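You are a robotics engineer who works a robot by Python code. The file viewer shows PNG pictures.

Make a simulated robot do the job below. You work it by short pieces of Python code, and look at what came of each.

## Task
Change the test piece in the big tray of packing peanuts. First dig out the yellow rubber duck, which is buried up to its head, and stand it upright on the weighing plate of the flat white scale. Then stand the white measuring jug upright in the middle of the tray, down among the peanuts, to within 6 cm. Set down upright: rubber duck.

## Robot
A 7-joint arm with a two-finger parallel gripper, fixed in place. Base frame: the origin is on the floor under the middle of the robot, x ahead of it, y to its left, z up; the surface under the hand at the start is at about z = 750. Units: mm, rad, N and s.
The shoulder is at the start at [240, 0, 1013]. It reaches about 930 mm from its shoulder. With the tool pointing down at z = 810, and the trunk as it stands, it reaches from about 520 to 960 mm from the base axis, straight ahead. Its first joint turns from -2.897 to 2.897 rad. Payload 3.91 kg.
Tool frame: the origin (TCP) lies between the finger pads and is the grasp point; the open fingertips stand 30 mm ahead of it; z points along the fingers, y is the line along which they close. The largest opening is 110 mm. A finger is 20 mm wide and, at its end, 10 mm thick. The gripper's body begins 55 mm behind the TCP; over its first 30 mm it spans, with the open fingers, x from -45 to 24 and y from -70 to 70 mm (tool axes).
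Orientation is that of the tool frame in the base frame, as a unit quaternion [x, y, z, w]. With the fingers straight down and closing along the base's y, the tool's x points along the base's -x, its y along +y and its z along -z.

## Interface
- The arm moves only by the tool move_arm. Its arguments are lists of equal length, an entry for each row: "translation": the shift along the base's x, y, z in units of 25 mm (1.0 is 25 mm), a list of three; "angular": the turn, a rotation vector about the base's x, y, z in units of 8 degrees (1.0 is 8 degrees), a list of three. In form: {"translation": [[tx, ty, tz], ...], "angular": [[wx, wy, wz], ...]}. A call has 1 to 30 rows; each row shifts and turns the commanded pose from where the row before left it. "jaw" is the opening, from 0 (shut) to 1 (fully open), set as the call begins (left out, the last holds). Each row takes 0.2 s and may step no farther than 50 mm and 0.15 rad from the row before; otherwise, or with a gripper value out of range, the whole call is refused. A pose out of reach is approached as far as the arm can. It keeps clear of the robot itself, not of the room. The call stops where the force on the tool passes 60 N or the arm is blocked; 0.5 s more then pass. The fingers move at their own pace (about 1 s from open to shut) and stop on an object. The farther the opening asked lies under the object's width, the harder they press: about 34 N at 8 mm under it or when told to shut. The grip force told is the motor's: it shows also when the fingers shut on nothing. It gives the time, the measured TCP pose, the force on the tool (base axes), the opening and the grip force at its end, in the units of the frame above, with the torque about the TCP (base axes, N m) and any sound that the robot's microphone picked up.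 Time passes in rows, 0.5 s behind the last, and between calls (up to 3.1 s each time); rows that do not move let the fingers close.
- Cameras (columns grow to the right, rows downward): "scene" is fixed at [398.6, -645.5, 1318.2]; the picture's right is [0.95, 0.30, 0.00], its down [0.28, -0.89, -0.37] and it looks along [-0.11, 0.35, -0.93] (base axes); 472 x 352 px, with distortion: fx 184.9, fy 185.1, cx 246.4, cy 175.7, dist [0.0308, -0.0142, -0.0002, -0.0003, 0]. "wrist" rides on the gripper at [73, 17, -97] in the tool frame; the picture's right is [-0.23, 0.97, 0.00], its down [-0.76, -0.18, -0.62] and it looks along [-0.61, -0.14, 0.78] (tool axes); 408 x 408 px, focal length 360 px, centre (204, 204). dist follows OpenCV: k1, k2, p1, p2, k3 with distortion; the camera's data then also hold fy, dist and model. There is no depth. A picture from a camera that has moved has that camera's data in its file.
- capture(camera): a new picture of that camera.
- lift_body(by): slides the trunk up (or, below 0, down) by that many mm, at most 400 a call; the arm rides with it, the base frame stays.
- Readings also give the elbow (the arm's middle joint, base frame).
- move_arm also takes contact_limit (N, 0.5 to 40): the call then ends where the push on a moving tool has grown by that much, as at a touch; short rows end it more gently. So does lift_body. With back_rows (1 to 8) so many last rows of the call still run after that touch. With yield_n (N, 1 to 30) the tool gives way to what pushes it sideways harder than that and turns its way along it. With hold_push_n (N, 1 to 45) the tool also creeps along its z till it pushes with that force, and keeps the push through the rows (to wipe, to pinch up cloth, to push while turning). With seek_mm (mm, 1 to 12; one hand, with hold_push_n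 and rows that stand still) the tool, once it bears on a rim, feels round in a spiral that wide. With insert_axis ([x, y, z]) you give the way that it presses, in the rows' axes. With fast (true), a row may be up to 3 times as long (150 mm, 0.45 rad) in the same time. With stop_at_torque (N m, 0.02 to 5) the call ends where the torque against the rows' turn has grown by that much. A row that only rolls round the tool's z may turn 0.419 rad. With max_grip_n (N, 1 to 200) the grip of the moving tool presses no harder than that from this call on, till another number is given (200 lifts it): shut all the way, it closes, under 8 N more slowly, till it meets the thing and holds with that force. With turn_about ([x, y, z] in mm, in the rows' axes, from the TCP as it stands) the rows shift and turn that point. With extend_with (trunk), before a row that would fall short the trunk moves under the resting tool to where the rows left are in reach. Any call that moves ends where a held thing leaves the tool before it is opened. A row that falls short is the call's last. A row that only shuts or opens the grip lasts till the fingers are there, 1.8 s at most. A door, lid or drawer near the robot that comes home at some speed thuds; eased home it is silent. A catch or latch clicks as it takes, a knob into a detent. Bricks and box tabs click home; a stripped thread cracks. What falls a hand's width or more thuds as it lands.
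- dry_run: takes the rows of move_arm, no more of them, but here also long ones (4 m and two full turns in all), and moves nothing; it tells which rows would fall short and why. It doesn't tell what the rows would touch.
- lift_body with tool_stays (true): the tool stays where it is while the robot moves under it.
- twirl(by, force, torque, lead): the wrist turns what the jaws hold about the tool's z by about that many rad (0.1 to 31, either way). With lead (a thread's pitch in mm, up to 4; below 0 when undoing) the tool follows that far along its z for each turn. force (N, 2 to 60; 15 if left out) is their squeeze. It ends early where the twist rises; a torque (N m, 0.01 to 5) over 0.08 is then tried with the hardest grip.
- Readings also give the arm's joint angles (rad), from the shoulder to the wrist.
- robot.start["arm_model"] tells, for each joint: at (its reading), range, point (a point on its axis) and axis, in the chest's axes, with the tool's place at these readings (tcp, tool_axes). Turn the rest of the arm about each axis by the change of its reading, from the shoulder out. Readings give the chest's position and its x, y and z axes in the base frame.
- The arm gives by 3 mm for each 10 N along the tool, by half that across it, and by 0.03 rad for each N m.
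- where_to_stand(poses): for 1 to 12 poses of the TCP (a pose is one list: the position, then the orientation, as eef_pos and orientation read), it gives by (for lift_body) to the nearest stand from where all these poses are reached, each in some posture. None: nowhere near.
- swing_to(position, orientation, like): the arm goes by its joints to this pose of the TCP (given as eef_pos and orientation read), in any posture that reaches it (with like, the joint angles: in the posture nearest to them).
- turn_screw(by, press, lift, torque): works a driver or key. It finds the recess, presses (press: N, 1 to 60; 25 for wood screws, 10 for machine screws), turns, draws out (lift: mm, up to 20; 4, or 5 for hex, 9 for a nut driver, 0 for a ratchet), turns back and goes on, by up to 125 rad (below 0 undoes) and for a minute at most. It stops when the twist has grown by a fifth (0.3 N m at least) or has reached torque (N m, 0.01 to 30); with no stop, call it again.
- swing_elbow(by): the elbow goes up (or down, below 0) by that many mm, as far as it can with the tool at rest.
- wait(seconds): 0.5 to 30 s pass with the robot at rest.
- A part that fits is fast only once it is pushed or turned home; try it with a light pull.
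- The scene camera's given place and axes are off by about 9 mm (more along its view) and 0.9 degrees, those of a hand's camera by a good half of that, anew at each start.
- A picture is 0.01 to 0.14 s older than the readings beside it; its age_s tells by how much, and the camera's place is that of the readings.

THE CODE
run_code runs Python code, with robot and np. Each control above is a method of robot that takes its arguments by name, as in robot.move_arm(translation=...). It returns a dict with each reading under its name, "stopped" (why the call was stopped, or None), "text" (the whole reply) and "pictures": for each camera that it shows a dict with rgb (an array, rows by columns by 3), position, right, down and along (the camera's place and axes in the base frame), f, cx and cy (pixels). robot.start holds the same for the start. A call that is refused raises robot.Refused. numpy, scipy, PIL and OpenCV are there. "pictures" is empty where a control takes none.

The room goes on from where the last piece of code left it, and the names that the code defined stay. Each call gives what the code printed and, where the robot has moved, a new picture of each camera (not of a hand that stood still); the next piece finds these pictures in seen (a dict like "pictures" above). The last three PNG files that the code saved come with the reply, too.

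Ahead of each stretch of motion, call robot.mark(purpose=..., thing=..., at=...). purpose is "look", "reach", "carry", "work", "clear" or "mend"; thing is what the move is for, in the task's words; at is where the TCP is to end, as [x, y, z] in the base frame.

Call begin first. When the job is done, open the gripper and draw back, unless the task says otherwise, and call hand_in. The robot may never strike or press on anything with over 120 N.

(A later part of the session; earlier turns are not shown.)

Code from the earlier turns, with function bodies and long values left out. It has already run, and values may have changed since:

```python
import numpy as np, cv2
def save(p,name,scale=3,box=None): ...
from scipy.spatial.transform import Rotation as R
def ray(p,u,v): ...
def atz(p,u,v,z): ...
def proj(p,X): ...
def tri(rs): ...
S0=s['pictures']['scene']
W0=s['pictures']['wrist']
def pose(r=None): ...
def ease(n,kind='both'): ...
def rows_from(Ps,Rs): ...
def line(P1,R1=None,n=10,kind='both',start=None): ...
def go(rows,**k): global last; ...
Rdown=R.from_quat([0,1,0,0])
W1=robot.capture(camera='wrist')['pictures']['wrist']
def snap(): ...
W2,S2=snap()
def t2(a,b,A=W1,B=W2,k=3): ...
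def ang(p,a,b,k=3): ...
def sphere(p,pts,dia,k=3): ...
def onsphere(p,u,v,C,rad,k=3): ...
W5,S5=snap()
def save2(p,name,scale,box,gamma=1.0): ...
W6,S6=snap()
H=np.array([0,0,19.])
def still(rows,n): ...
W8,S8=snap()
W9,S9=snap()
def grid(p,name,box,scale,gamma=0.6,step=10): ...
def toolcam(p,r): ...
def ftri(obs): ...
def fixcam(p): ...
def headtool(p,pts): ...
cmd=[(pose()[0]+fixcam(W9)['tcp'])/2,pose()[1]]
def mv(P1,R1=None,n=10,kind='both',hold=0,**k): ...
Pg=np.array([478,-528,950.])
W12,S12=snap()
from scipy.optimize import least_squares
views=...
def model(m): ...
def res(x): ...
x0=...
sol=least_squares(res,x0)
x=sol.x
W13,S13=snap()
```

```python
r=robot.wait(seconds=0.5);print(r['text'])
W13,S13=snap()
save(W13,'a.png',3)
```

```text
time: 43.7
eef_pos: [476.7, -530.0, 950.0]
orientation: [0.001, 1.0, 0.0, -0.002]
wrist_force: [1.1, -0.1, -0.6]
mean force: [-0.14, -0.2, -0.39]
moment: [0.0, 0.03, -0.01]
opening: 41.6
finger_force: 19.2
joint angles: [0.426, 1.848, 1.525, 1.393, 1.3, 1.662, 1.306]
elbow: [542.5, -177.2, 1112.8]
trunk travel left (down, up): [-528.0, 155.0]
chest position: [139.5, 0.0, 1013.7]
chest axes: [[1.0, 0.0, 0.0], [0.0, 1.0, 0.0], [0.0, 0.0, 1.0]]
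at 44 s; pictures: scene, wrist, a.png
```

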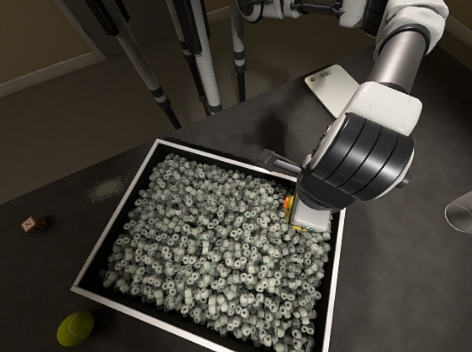

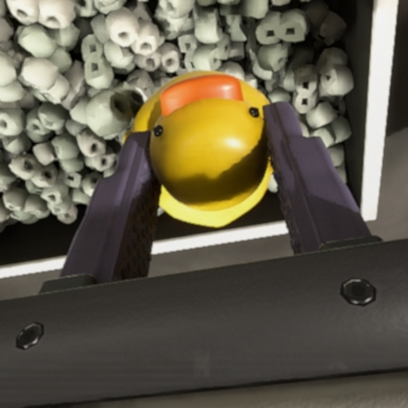

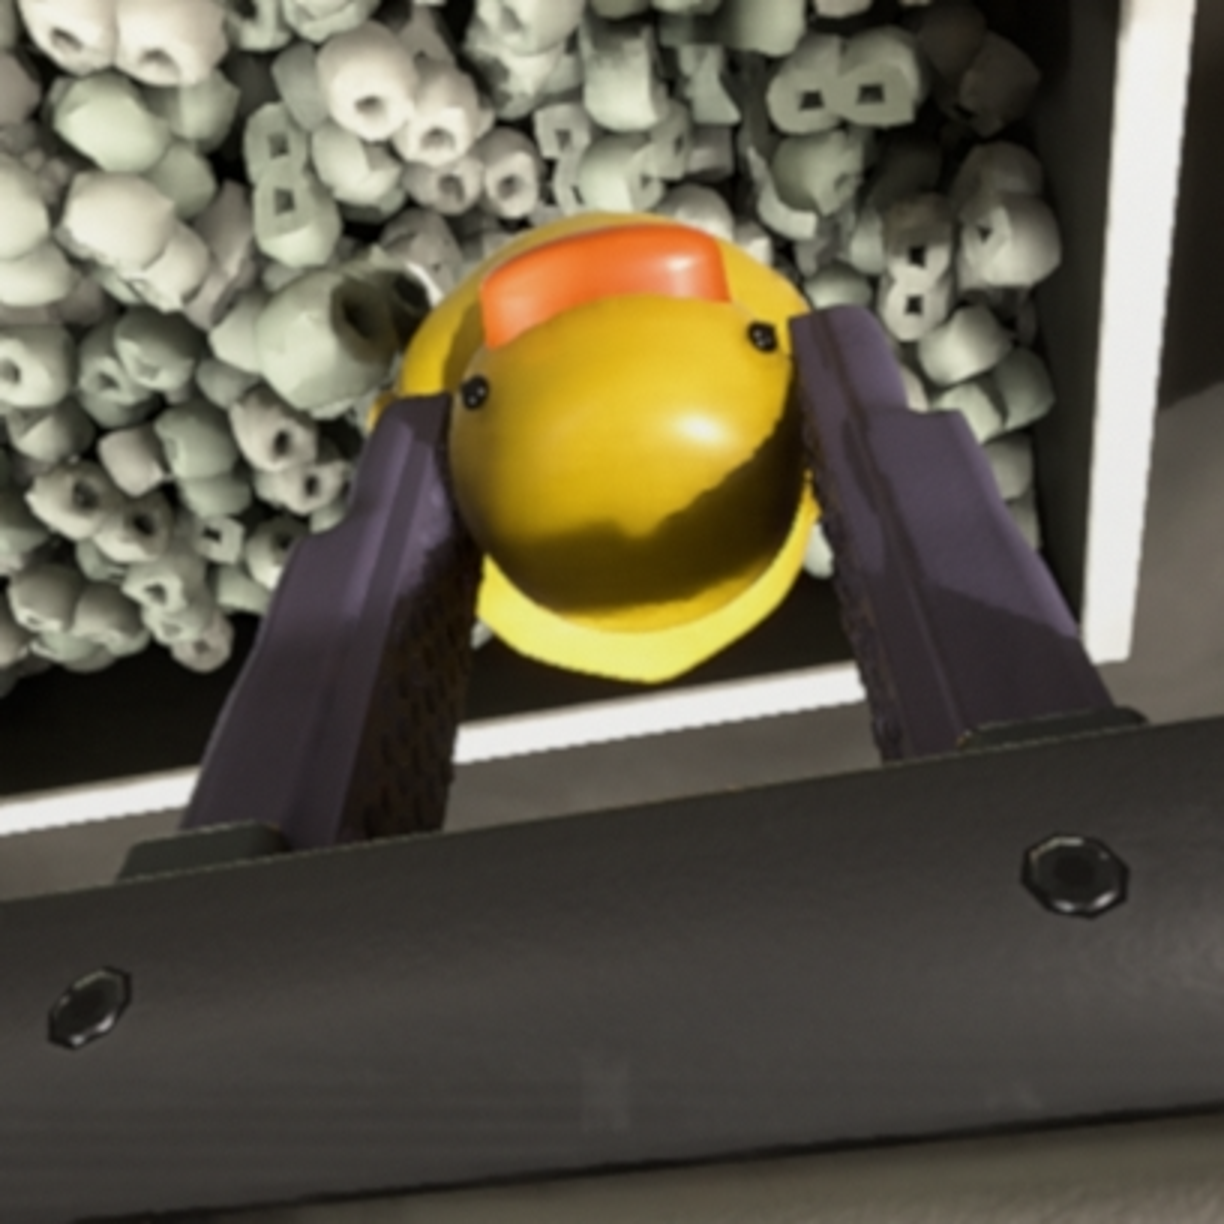

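```python
Rduck=R.from_rotvec(x[26:29])
Rlev2=R.from_rotvec([0,0,np.radians(-6.5)])*Rduck.inv()*Rdown
print(Rlev2.as_matrix()*100)
Pg=np.array([480,-505,945.])
robot.mark(purpose="carry",thing="yellow rubber duck",at=[568,-10,850])
r=mv(Pg,Rlev2,4)
W14,S14=snap()
save(W14,'a.png',3);save(S14,'b.png',10,(255,165,345,255))
```

```text
[[-97.2  -1.7  23.5]
 [  1.4  99.1  13. ]
 [-23.5  13.  -96.3]]
time: 45.0
eef_pos: [482.0, -505.4, 946.2]
orientation: [0.001, 0.991, 0.065, 0.118]
wrist_force: [0.0, 0.5, -1.5]
moment: [0.0, 0.03, 0.0]
opening: 41.6
finger_force: 19.5
joint angles: [0.461, 1.932, 1.628, 1.477, 1.386, 1.752, 1.234]
elbow: [526.0, -181.4, 1137.8]
joints allow a turn about the tool's z of: [1.745, -4.189]
trunk travel left (down, up): [-528.0, 155.0]
chest position: [139.5, -0.1, 1013.6]
chest axes: [[1.0, 0.0, 0.0], [0.0, 1.0, 0.0001], [0.0, -0.0001, 1.0]]
at 45 s; pictures: scene, wrist, a.png, b.png
```

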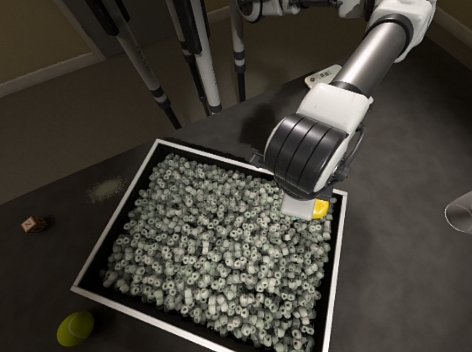

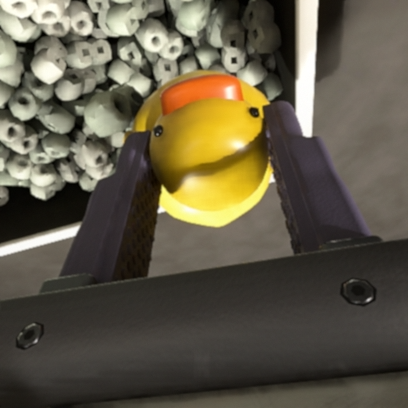

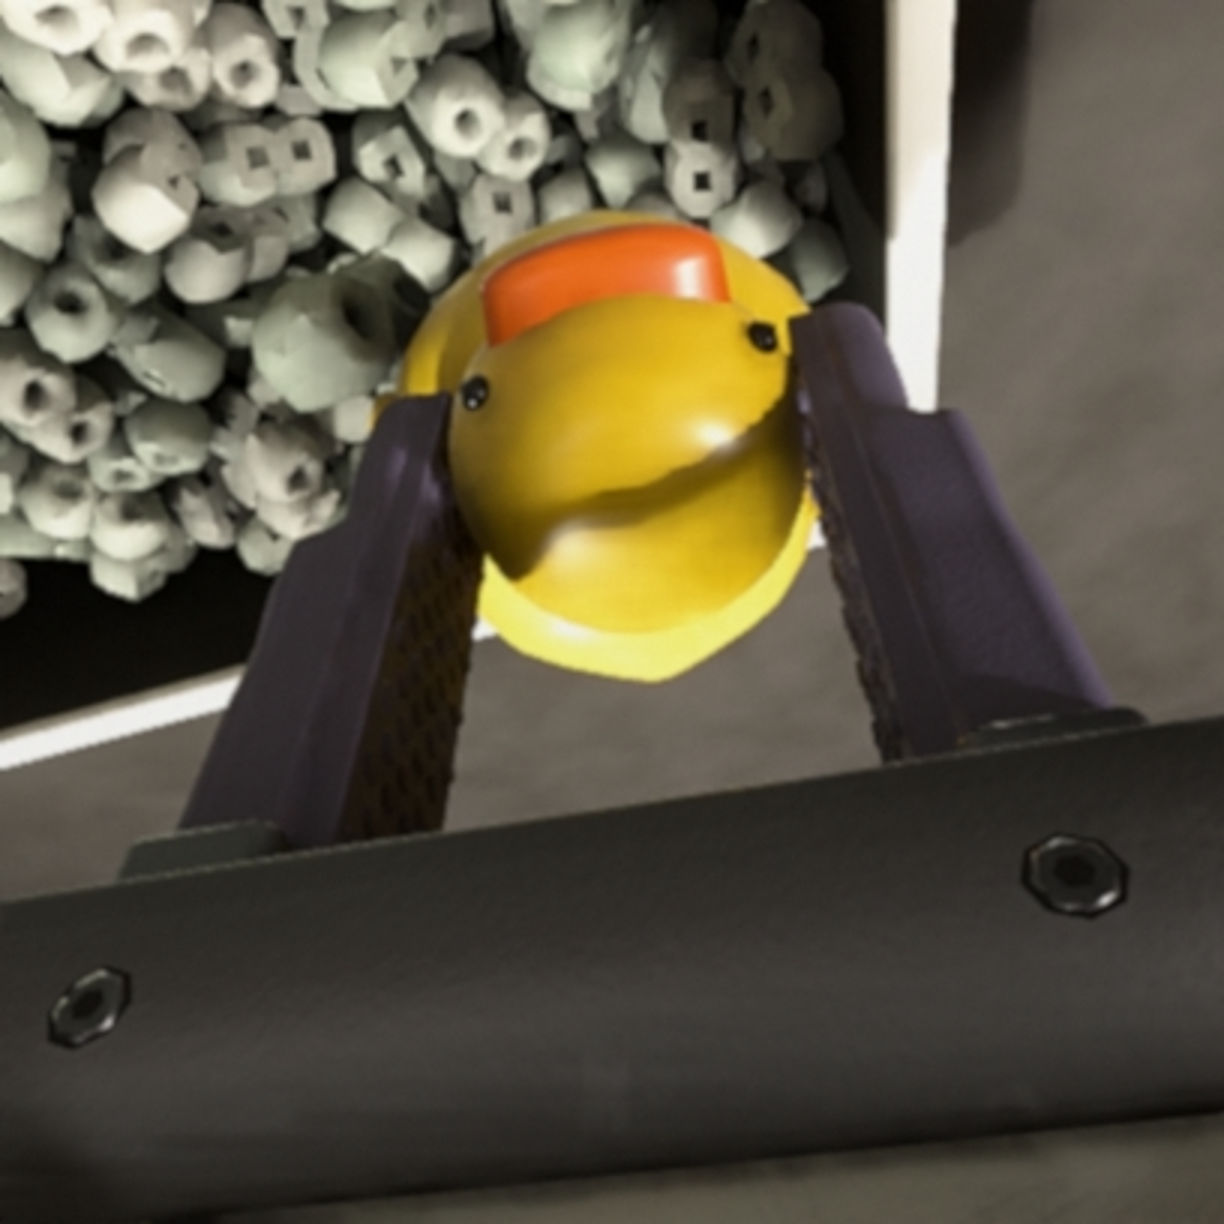

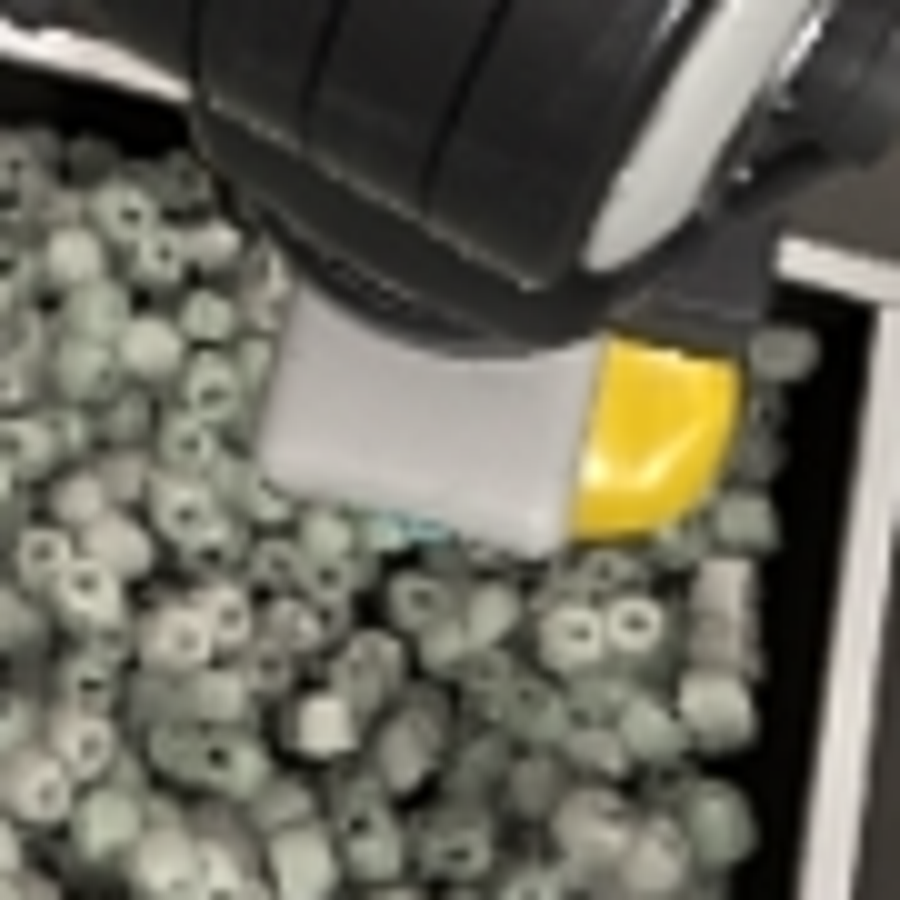

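```python
robot.mark(purpose="work",thing="yellow rubber duck (shake the clinging packing peanut off over the tray)",at=cmd[0].tolist())
tr=[[0,0,2.8],[0,0,-2.8],[0,0,2.8],[0,0,-2.8],[0,0,0]]
r=go(dict(translation=tr,angular=[[0,0,0]]*5),fast=True)
if r['stopped']: cmd[:]=pose(r)
W15,S15=snap()
save(W15,'a.png',3)
```

```text
time: 46.6
eef_pos: [478.0, -502.8, 945.2]
orientation: [0.001, 0.991, 0.064, 0.118]
wrist_force: [-0.5, 0.9, 0.2]
moment: [-0.01, 0.01, -0.03]
opening: 41.6
finger_force: 19.4
joint angles: [0.457, 1.93, 1.625, 1.489, 1.386, 1.752, 1.225]
elbow: [525.4, -181.8, 1138.8]
joints allow a turn about the tool's z of: [1.745, -4.189]
trunk travel left (down, up): [-528.0, 155.0]
chest position: [139.3, 0.2, 1013.7]
chest axes: [[1.0, 0.0, 0.0003], [0.0, 1.0, -0.0002], [-0.0003, 0.0002, 1.0]]
at 47 s; pictures: scene, wrist, a.png
```

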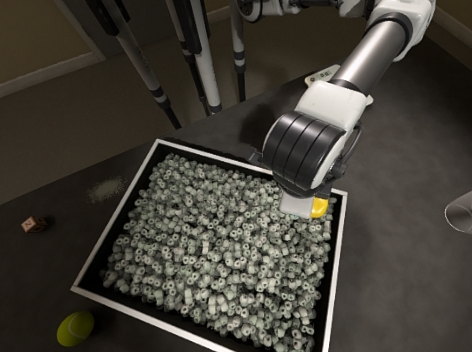

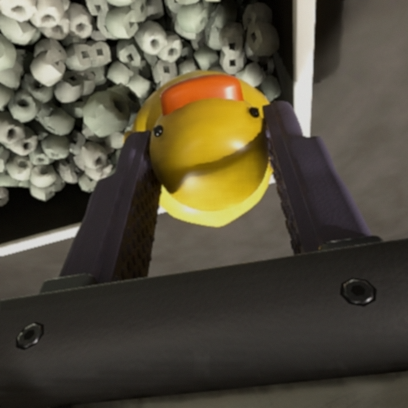

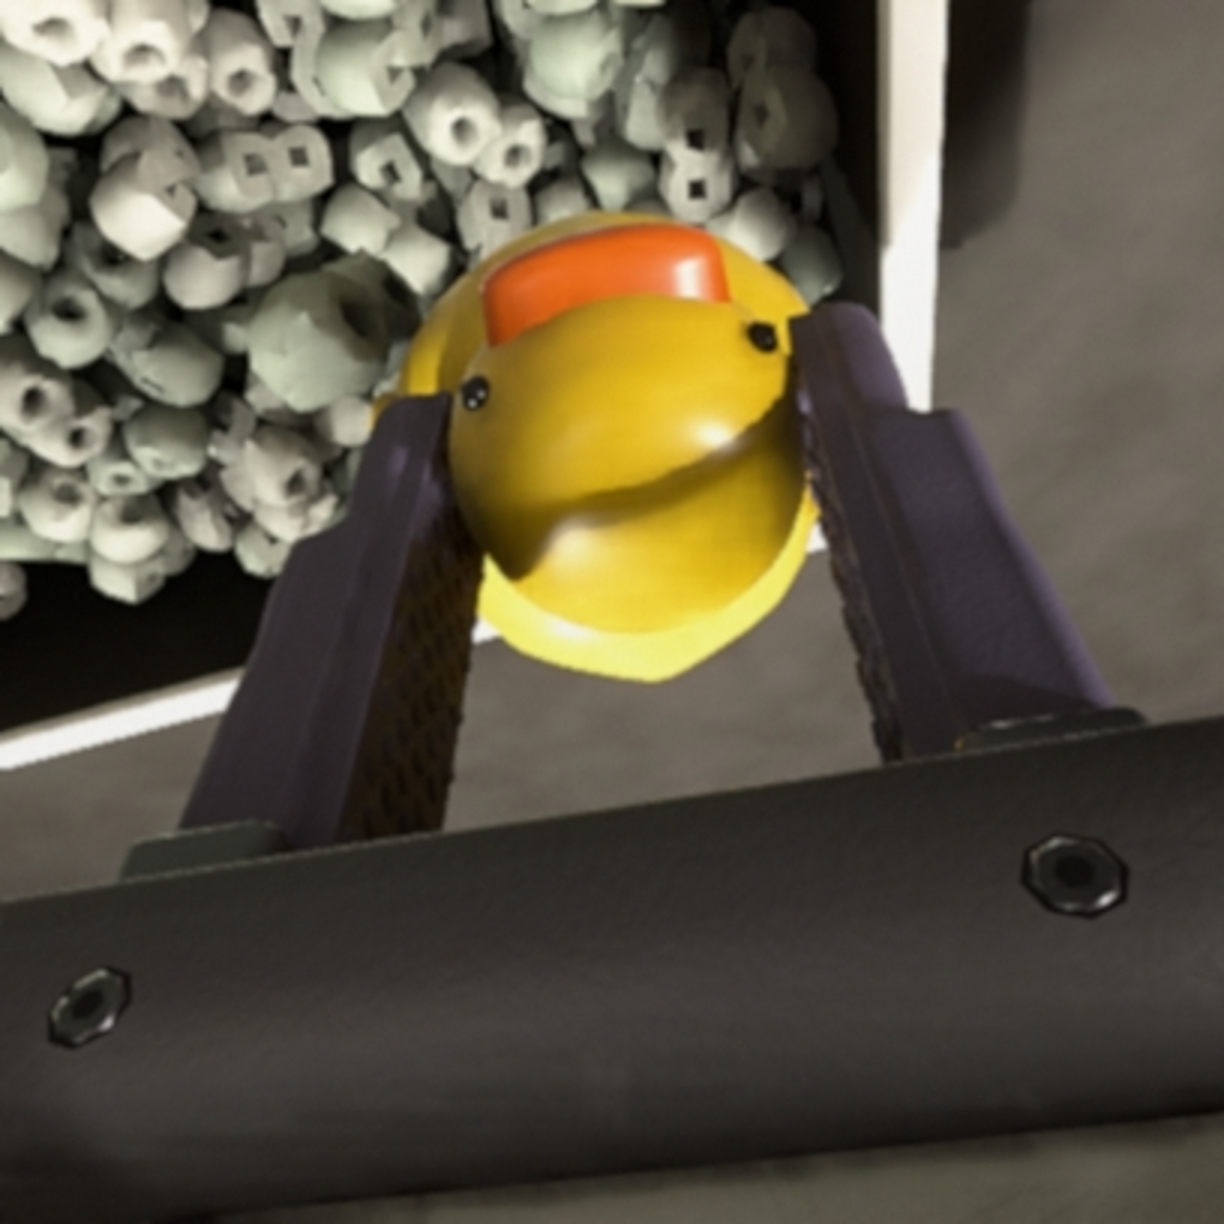

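```python
F=fixcam
print('c2 outer',tri([ray(F(W5),1128/3,622/3),ray(F(W9),1102/3,653/3),ray(F(W12),1129/3,657/3)]))
# inner top edge of the +y wall: y = a + b*(x-330), z = h
obs=[(W0,368,10),(W0,625,805),(W1,946,5),(W1,965,745),(W5,1120,5),(W5,1084,590),(W9,1105,5),(W9,1058,632),(W12,1119,5),(W12,1085,610),(W14,887,5),(W14,888,300),(W15,878,5),(W15,883,300)]
obs2=[(W0,418,0),(W0,660,800),(W1,1016,5),(W1,1009,745),(W5,1193,5),(W5,1128,620),(W9,1177,5),(W9,1102,650),(W12,1196,5),(W12,1129,655),(W14,957,5),(W14,941,300),(W15,948,5),(W15,936,300)]
def rs(p):
    o=[]
    for L,w in((obs,0),(obs2,p[3])):
        for W,u,v in L:
            X=atz(F(W),u/3,v/3,p[2]);o.append(X[1]-p[0]-w-p[1]*(X[0]-330))
    return o
so=least_squares(rs,[-440,0,840,12]);print(so.x,so.x[1]*1000,so.fun)
h=so.x[2]
print('c1 inner',atz(F(W0),368/3,10/3,h),'c2 inner',atz(F(W9),1058/3,635/3,h),atz(F(W5),1083/3,595/3,h),'c4 inner',atz(F(W6),65/3,320/3,h))
for n,(u,v) in dict(c1=(472,418),c2=(1043,578),c3=(212,868)).items(): print(n,atz(S0,u/3,v/3,h))
```

```text
c2 outer (array([ 611.7, -430.3,  840.9]), [np.float64(0.7704914625272848), np.float64(0.821771667394947), np.float64(0.13599336952687432)])
[-439.7   -0.   841.3   11.7] -8.264162695743167 [ 0.6  0.3 -1.2 -1.8 -0.1 -0.1 -0.5 -0.8  0.2  0.4  0.1  0.1  1.1  1.6
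 -0.7  0.7 -1.6 -2.1  0.3 -0.7  0.6 -0.1  0.9 -0.1  0.4 -0.1  1.3  1.3]
c1 inner [  67.1 -436.9  841.3] c2 inner [ 598.4 -442.6  841.3] [ 600.6 -442.2  841.3] c4 inner [ 589.9 -814.9  841.3]
c1 [  53.5 -435.3  841.3]
c2 [ 612.8 -431.   841.3]
c3 [  54.1 -839.2  841.3]
at 47 s; pictures: none, as the robot has not moved
```

```python
Rw=R.from_rotvec([np.radians(16),0,0])*Rlev2
Pa=np.array([488,-472,907.])-Rw.apply(H);Pb=np.array([492,-402,907.])-Rw.apply(H)
robot.mark(purpose="work",thing="yellow rubber duck (wipe the clinging packing peanut off at the tray's rim)",at=Pb.tolist())
r=mv(Pa,Rw,5)
r=mv(Pb,Rw,14,'lin',contact_limit=2.5)
W16,S16=snap()
save(W16,'a.png',3);save(S16,'b.png',8,(245,135,365,255))
```

```text
time: 48.3
eef_pos: [482.6, -480.9, 924.3]
orientation: [0.019, 0.972, 0.202, 0.115]
wrist_force: [0.1, 0.7, -1.5]
moment: [0.0, 0.0, -0.02]
opening: 41.6
finger_force: 19.6
joint angles: [0.546, 1.902, 1.728, 1.377, 1.325, 1.946, 1.314]
elbow: [512.1, -206.8, 1125.2]
joints allow a turn about the tool's z of: [1.571, -4.363]
trunk travel left (down, up): [-528.0, 155.0]
chest position: [139.5, 0.0, 1013.7]
chest axes: [[1.0, 0.0, 0.0], [0.0, 1.0, 0.0001], [0.0, -0.0001, 1.0]]
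time: 51.5
eef_pos: [490.3, -410.0, 923.4]
orientation: [0.018, 0.972, 0.202, 0.116]
wrist_force: [1.5, 0.5, 0.1]
moment: [-0.02, -0.02, 0.02]
opening: 41.6
finger_force: 20.2
joint angles: [0.339, 1.939, 1.67, 1.663, 1.285, 1.911, 1.227]
elbow: [546.0, -143.9, 1138.7]
joints allow a turn about the tool's z of: [1.745, -4.189]
trunk travel left (down, up): [-528.0, 155.0]
chest position: [139.5, 0.0, 1013.7]
chest axes: [[1.0, 0.0, 0.0], [0.0, 1.0, 0.0], [0.0, 0.0, 1.0]]
at 52 s; pictures: scene, wrist, a.png, b.png
```

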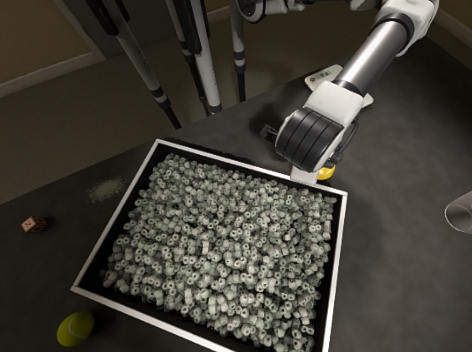

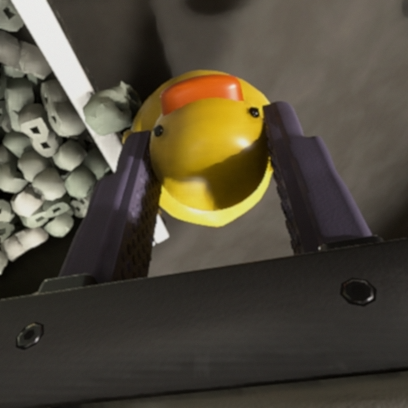

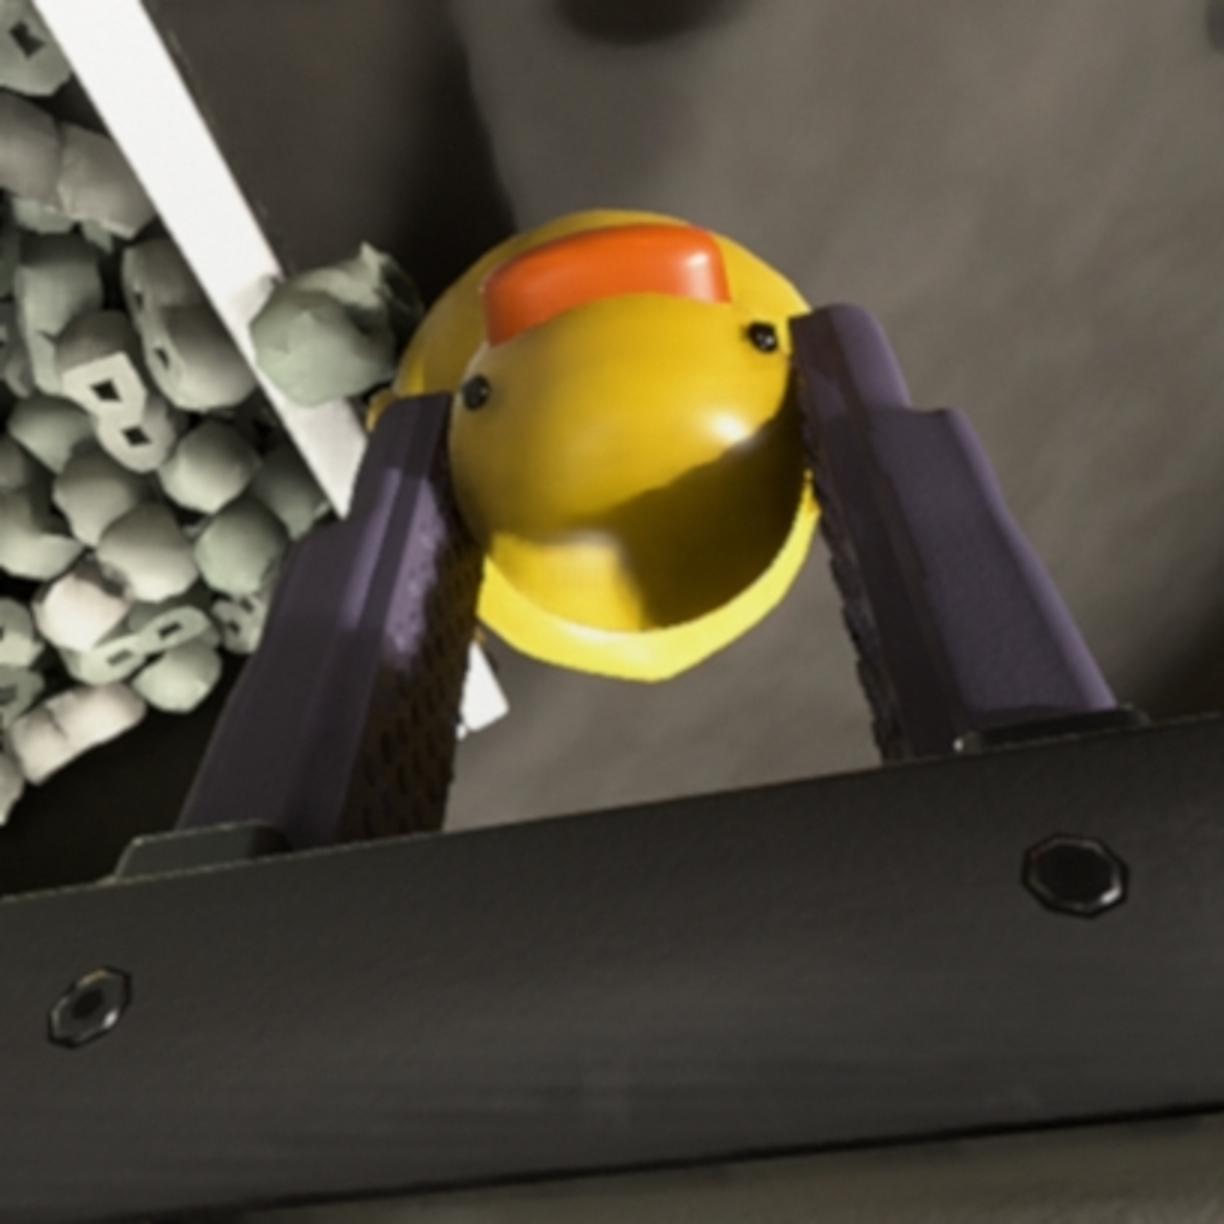

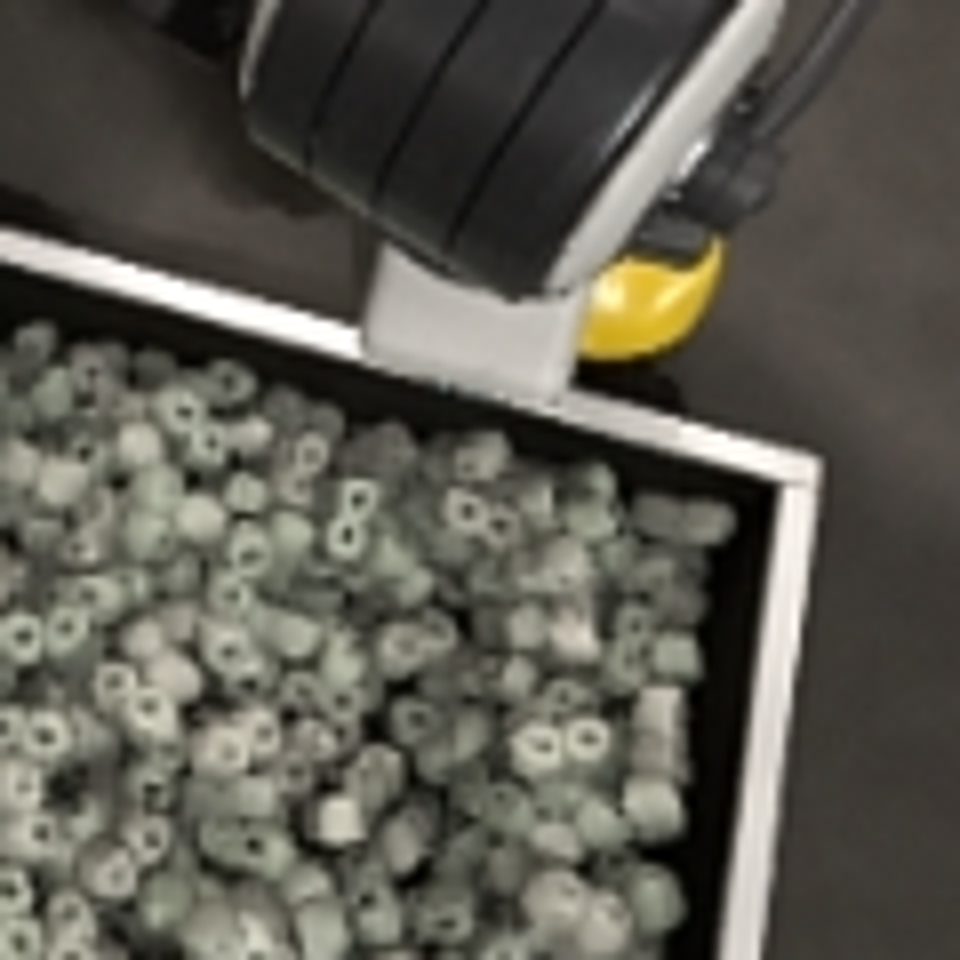

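```python
for n,(u,v) in dict(s1=(85,235),s2=(425,80),s3=(803,462),s4=(435,655)).items(): print(n,atz(S0,295+u/10,55+v/10,768))
for yaw in (0,-30,30,-60,60):
    Rs=R.from_rotvec([0,0,np.radians(yaw)])*Rlev2
    a=line([560,-20,900],Rs,12,start=tuple(cmd));b=line([562,-5,845],Rs,3,start=(np.array([560,-20,900.]),Rs))
    print(yaw,robot.dry_run(translation=a['translation']+b['translation'],angular=a['angular']+b['angular'])['text'])
```

```text
s1 [424.5  27.1 768. ]
s2 [541.3 152.7 768. ]
s3 [702.6  -7.4 768. ]
s4 [ 584.1 -135.7  768. ]
0 every row is in reach
-30 would fall short: row 15 (row 15: joint 4 at its end (1 is at the shoulder); short by 8.0 mm and 0.0 rad; the last pose is in reach with the trunk moved by -50.0 mm; with extend_with the robot looks for a place from which the rows are in reach)
30 every row is in reach
-60 every row is in reach
60 every row is in reach
at 52 s; pictures: scene, wrist
```

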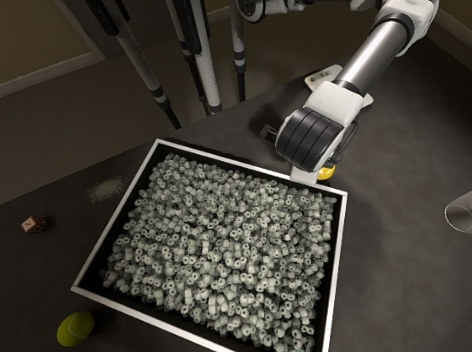

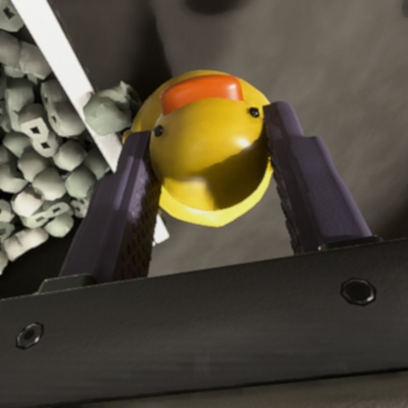

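```python
Rs=R.from_rotvec([0,0,np.radians(12)])*Rlev2
robot.mark(purpose="carry",thing="yellow rubber duck",at=[562,-8,845])
r=mv([552,-25,905],Rs,15)
W17,S17=snap()
save(W17,'a.png',3);save(S17,'b.png',8,(280,20,400,140))
```

```text
time: 54.8
eef_pos: [552.2, -25.9, 906.0]
orientation: [-0.103, 0.985, 0.079, 0.11]
wrist_force: [0.0, 0.3, 0.3]
moment: [-0.02, 0.04, 0.01]
opening: 41.6
finger_force: 20.4
joint angles: [-1.082, 1.806, 1.314, 2.505, 1.452, 1.682, 1.494]
elbow: [436.6, 293.1, 1106.9]
joints allow a turn about the tool's z of: [1.396, -4.538]
trunk travel left (down, up): [-528.0, 155.0]
chest position: [139.5, 0.1, 1013.7]
chest axes: [[1.0, 0.0, 0.0], [0.0, 1.0, -0.0001], [0.0, 0.0001, 1.0]]
at 55 s; pictures: scene, wrist, a.png, b.png
```

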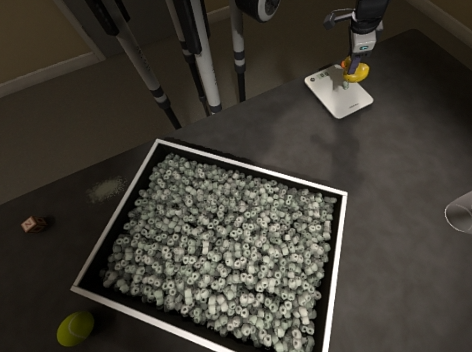

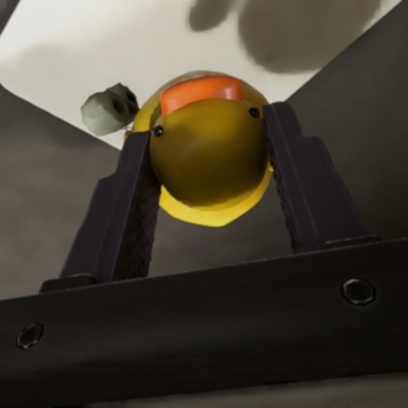

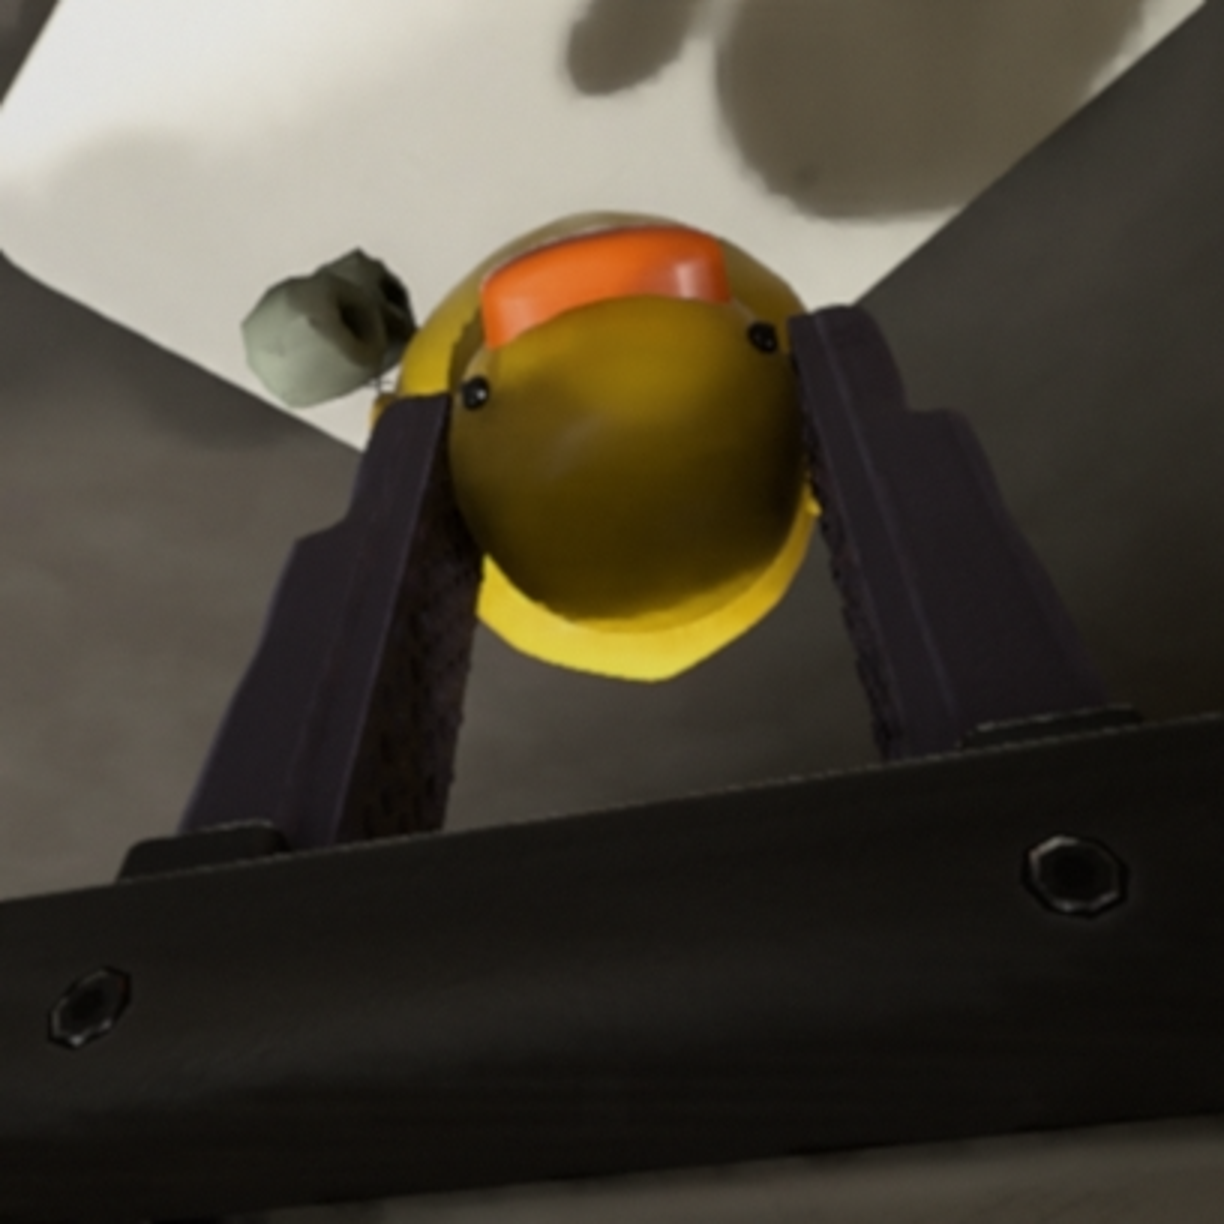

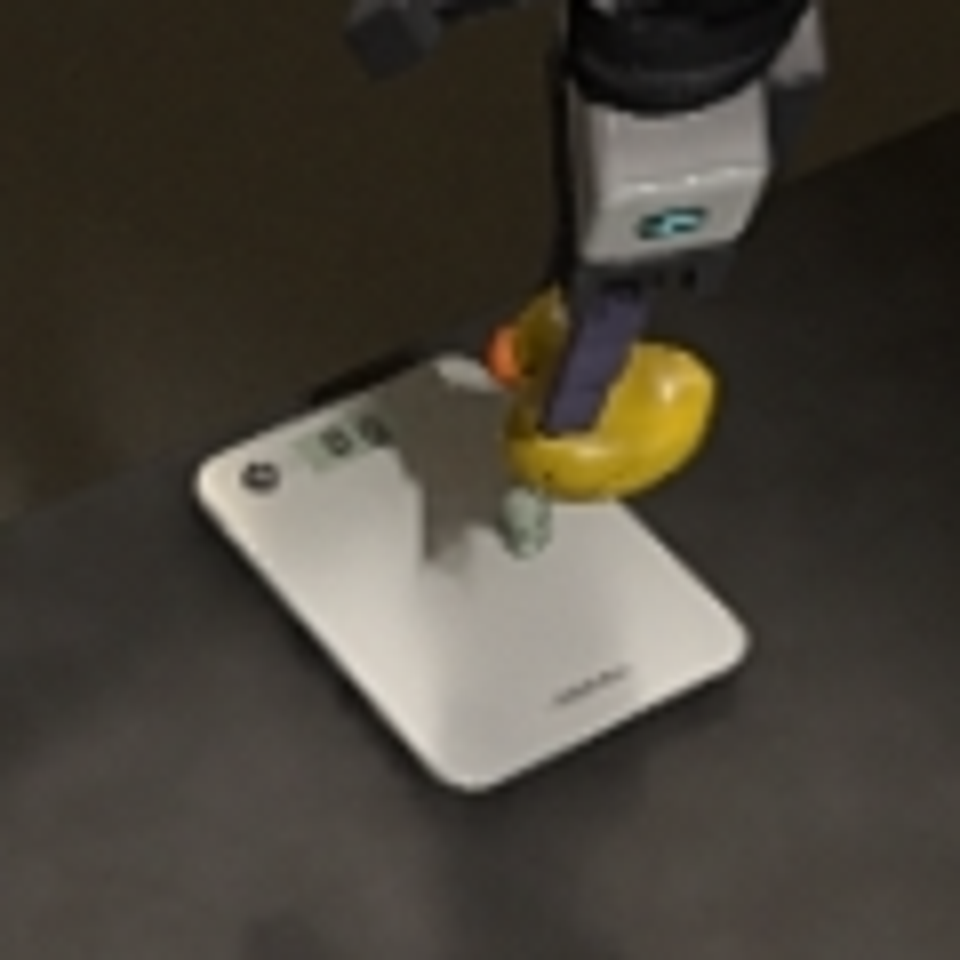

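```python
for z in (760,768,776):
    print(z,[atz(F(W17),u/3,v/3,z)[:2] for u,v in ((57,0),(0,103),(40,283),(362,450),(860,302),(1205,0))])
print('peanut',tri([ray(F(W17),310/3,340/3),ray(S17,280+525/8,20+535/8)]))
print('beak',tri([ray(F(W17),596/3,240/3),ray(S17,280+498/8,20+355/8)]), F(W17)['tcp']+F(W17)['Rtool'].apply([25,0,21]))
```

```text
760 [array([543.8, -99.4]), array([ 560.5, -116. ]), array([ 598.2, -123.6]), array([654.9, -65.8]), array([626.8,  64.2]), array([560.3, 129. ])]
768 [array([541. , -97.3]), array([ 557.1, -113.3]), array([ 593.4, -120.6]), array([648. , -64.9]), array([621. ,  60.4]), array([556.9, 122.9])]
776 [array([538.2, -95.1]), array([ 553.7, -110.5]), array([ 588.6, -117.6]), array([641.2, -64. ]), array([615.1,  56.7]), array([553.5, 116.7])]
peanut (array([563. , -59.8, 842.2]), [np.float64(0.30897235381297133), np.float64(0.30897235381307275)])
beak (array([524.4, -24.4, 888.1]), [np.float64(1.1437876588556832), np.float64(1.143787658855814)]) [532.1 -25.  878.2]
at 55 s; pictures: none, as the robot has not moved
```

```python
robot.mark(purpose="carry",thing="yellow rubber duck",at=[559,-10,846])
r=mv([559,-10,868],Rs,4)
r=mv([559,-10,832],Rs,14,'lin',contact_limit=2.0)
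W18,S18=snap()
save(W18,'a.png',3);save(S18,'b.png',8,(280,20,400,140))
```

```text
time: 56.5
eef_pos: [559.5, -9.7, 868.6]
orientation: [-0.103, 0.985, 0.079, 0.11]
wrist_force: [0.1, 0.7, -0.7]
moment: [0.0, 0.01, 0.0]
opening: 41.6
finger_force: 20.3
joint angles: [-1.122, 1.765, 1.435, 2.522, 1.58, 1.639, 1.527]
elbow: [425.0, 302.8, 1085.1]
joints allow a turn about the tool's z of: [1.396, -4.538]
trunk travel left (down, up): [-528.0, 155.0]
chest position: [139.5, 0.0, 1013.7]
chest axes: [[1.0, 0.0, 0.0], [0.0, 1.0, 0.0], [0.0, 0.0, 1.0]]
time: 59.5
eef_pos: [558.7, -11.6, 840.6]
orientation: [-0.103, 0.985, 0.079, 0.11]
wrist_force: [-0.8, -0.4, 0.4]
moment: [0.0, 0.03, 0.0]
opening: 41.6
finger_force: 20.1
joint angles: [-1.107, 1.74, 1.529, 2.534, 1.669, 1.607, 1.501]
elbow: [430.0, 300.6, 1075.0]
joints allow a turn about the tool's z of: [1.396, -4.538]
trunk travel left (down, up): [-528.0, 155.0]
chest position: [139.4, 0.0, 1013.7]
chest axes: [[1.0, 0.0, 0.0002], [0.0, 1.0, 0.0], [-0.0002, 0.0, 1.0]]
stopped in row 12: the force on the tool changed by as much as was asked; the commanded pose now lies on the row's line, as far along as the tool got
at 60 s; pictures: scene, wrist, a.png, b.png
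```

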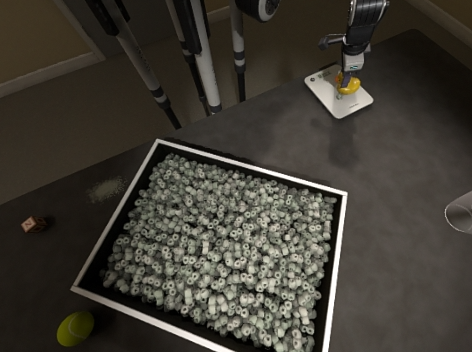

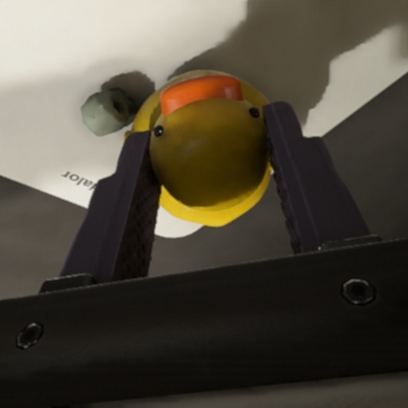

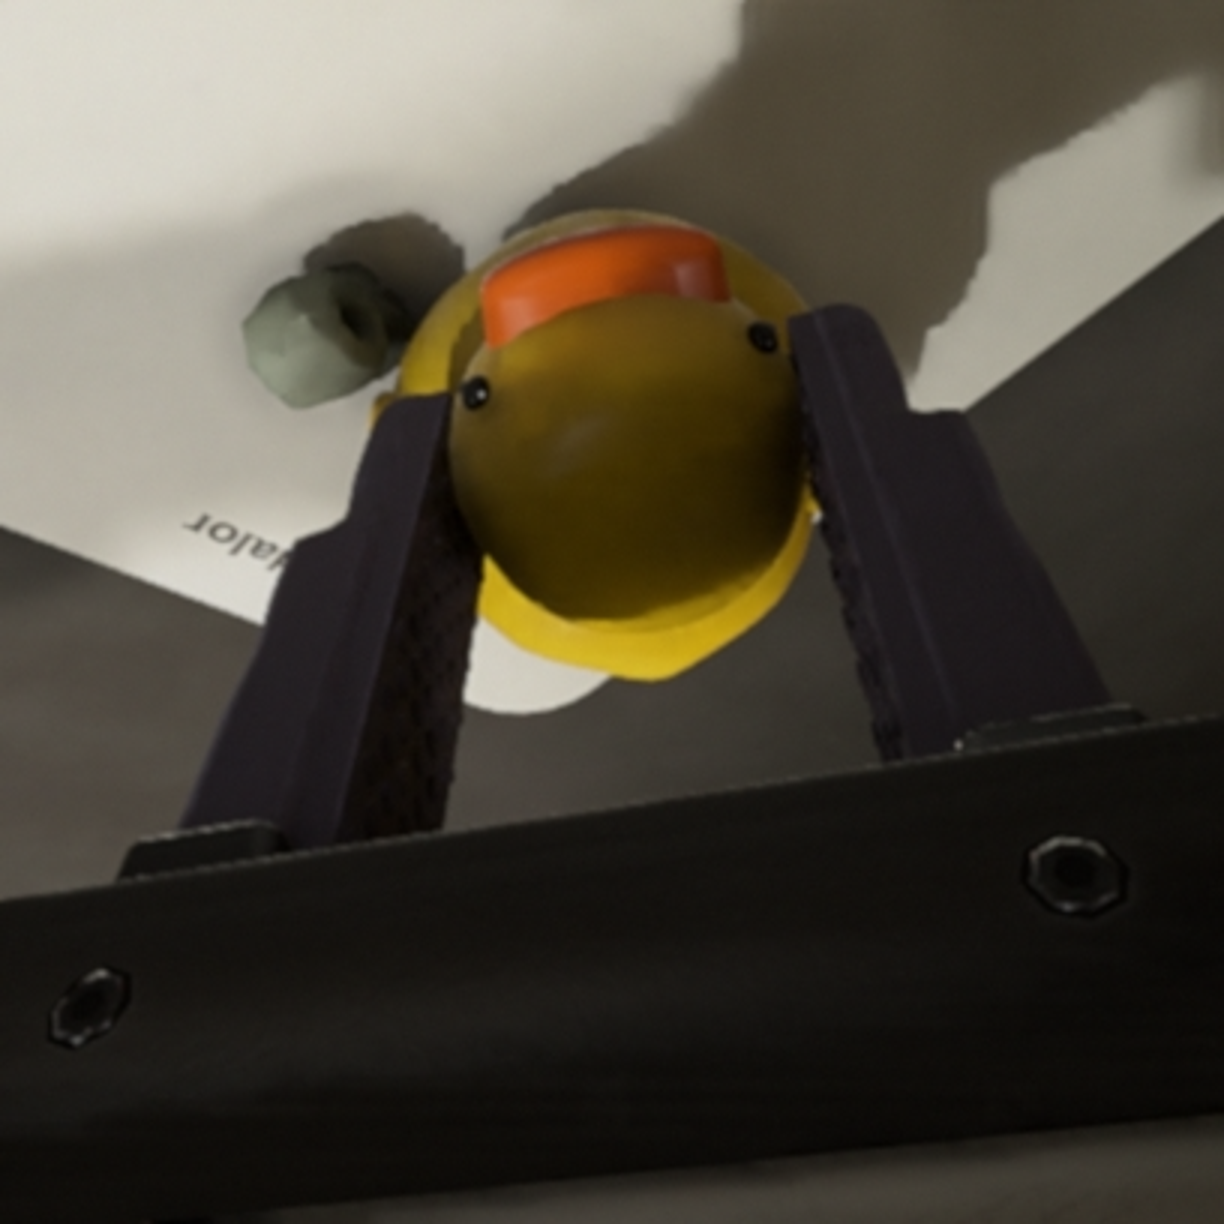

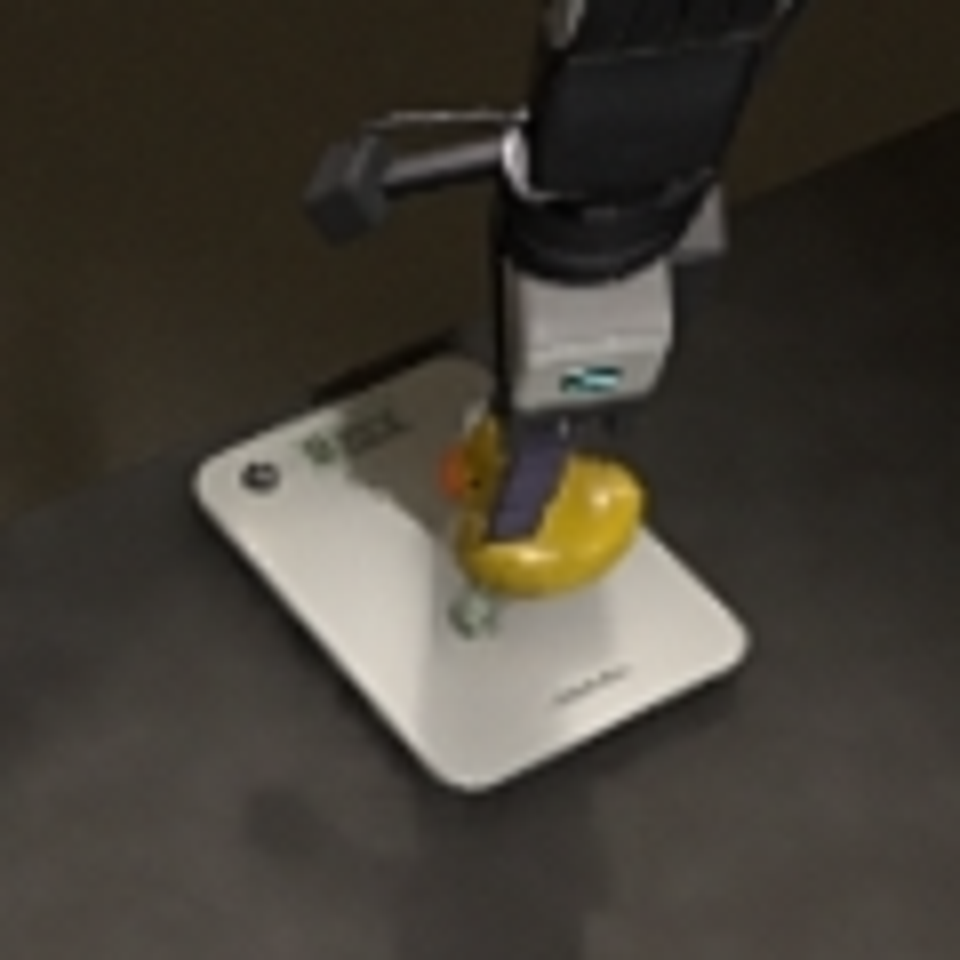

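```python
Pup=cmd[0]+[4,-14,75]
robot.mark(purpose="clear",thing="yellow rubber duck",at=Pup.tolist())
rows=line(Pup,Rs,6,start=tuple(cmd))
rows=dict(translation=[[0,0,0]]*4+rows['translation'],angular=[[0,0,0]]*4+rows['angular'])
r=go(rows,jaw=0.62);cmd[:]=[Pup,Rs] if not r['stopped'] else pose(r)
W19,S19=snap()
save(W19,'a.png',3);save(S19,'b.png',8,(280,20,400,140))
```

```text
time: 62.5
eef_pos: [562.8, -24.8, 916.5]
orientation: [-0.101, 0.986, 0.075, 0.113]
wrist_force: [0.1, 0.2, -0.1]
moment: [0.02, -0.01, -0.03]
opening: 68.3
finger_force: 0.1
joint angles: [-1.084, 1.82, 1.295, 2.47, 1.435, 1.679, 1.529]
elbow: [430.2, 291.6, 1114.4]
joints allow a turn about the tool's z of: [1.396, -4.538]
trunk travel left (down, up): [-528.0, 155.0]
chest position: [139.4, 0.1, 1013.7]
chest axes: [[1.0, 0.0, 0.0001], [0.0, 1.0, -0.0001], [-0.0001, 0.0001, 1.0]]
at 63 s; pictures: scene, wrist, a.png, b.png
```

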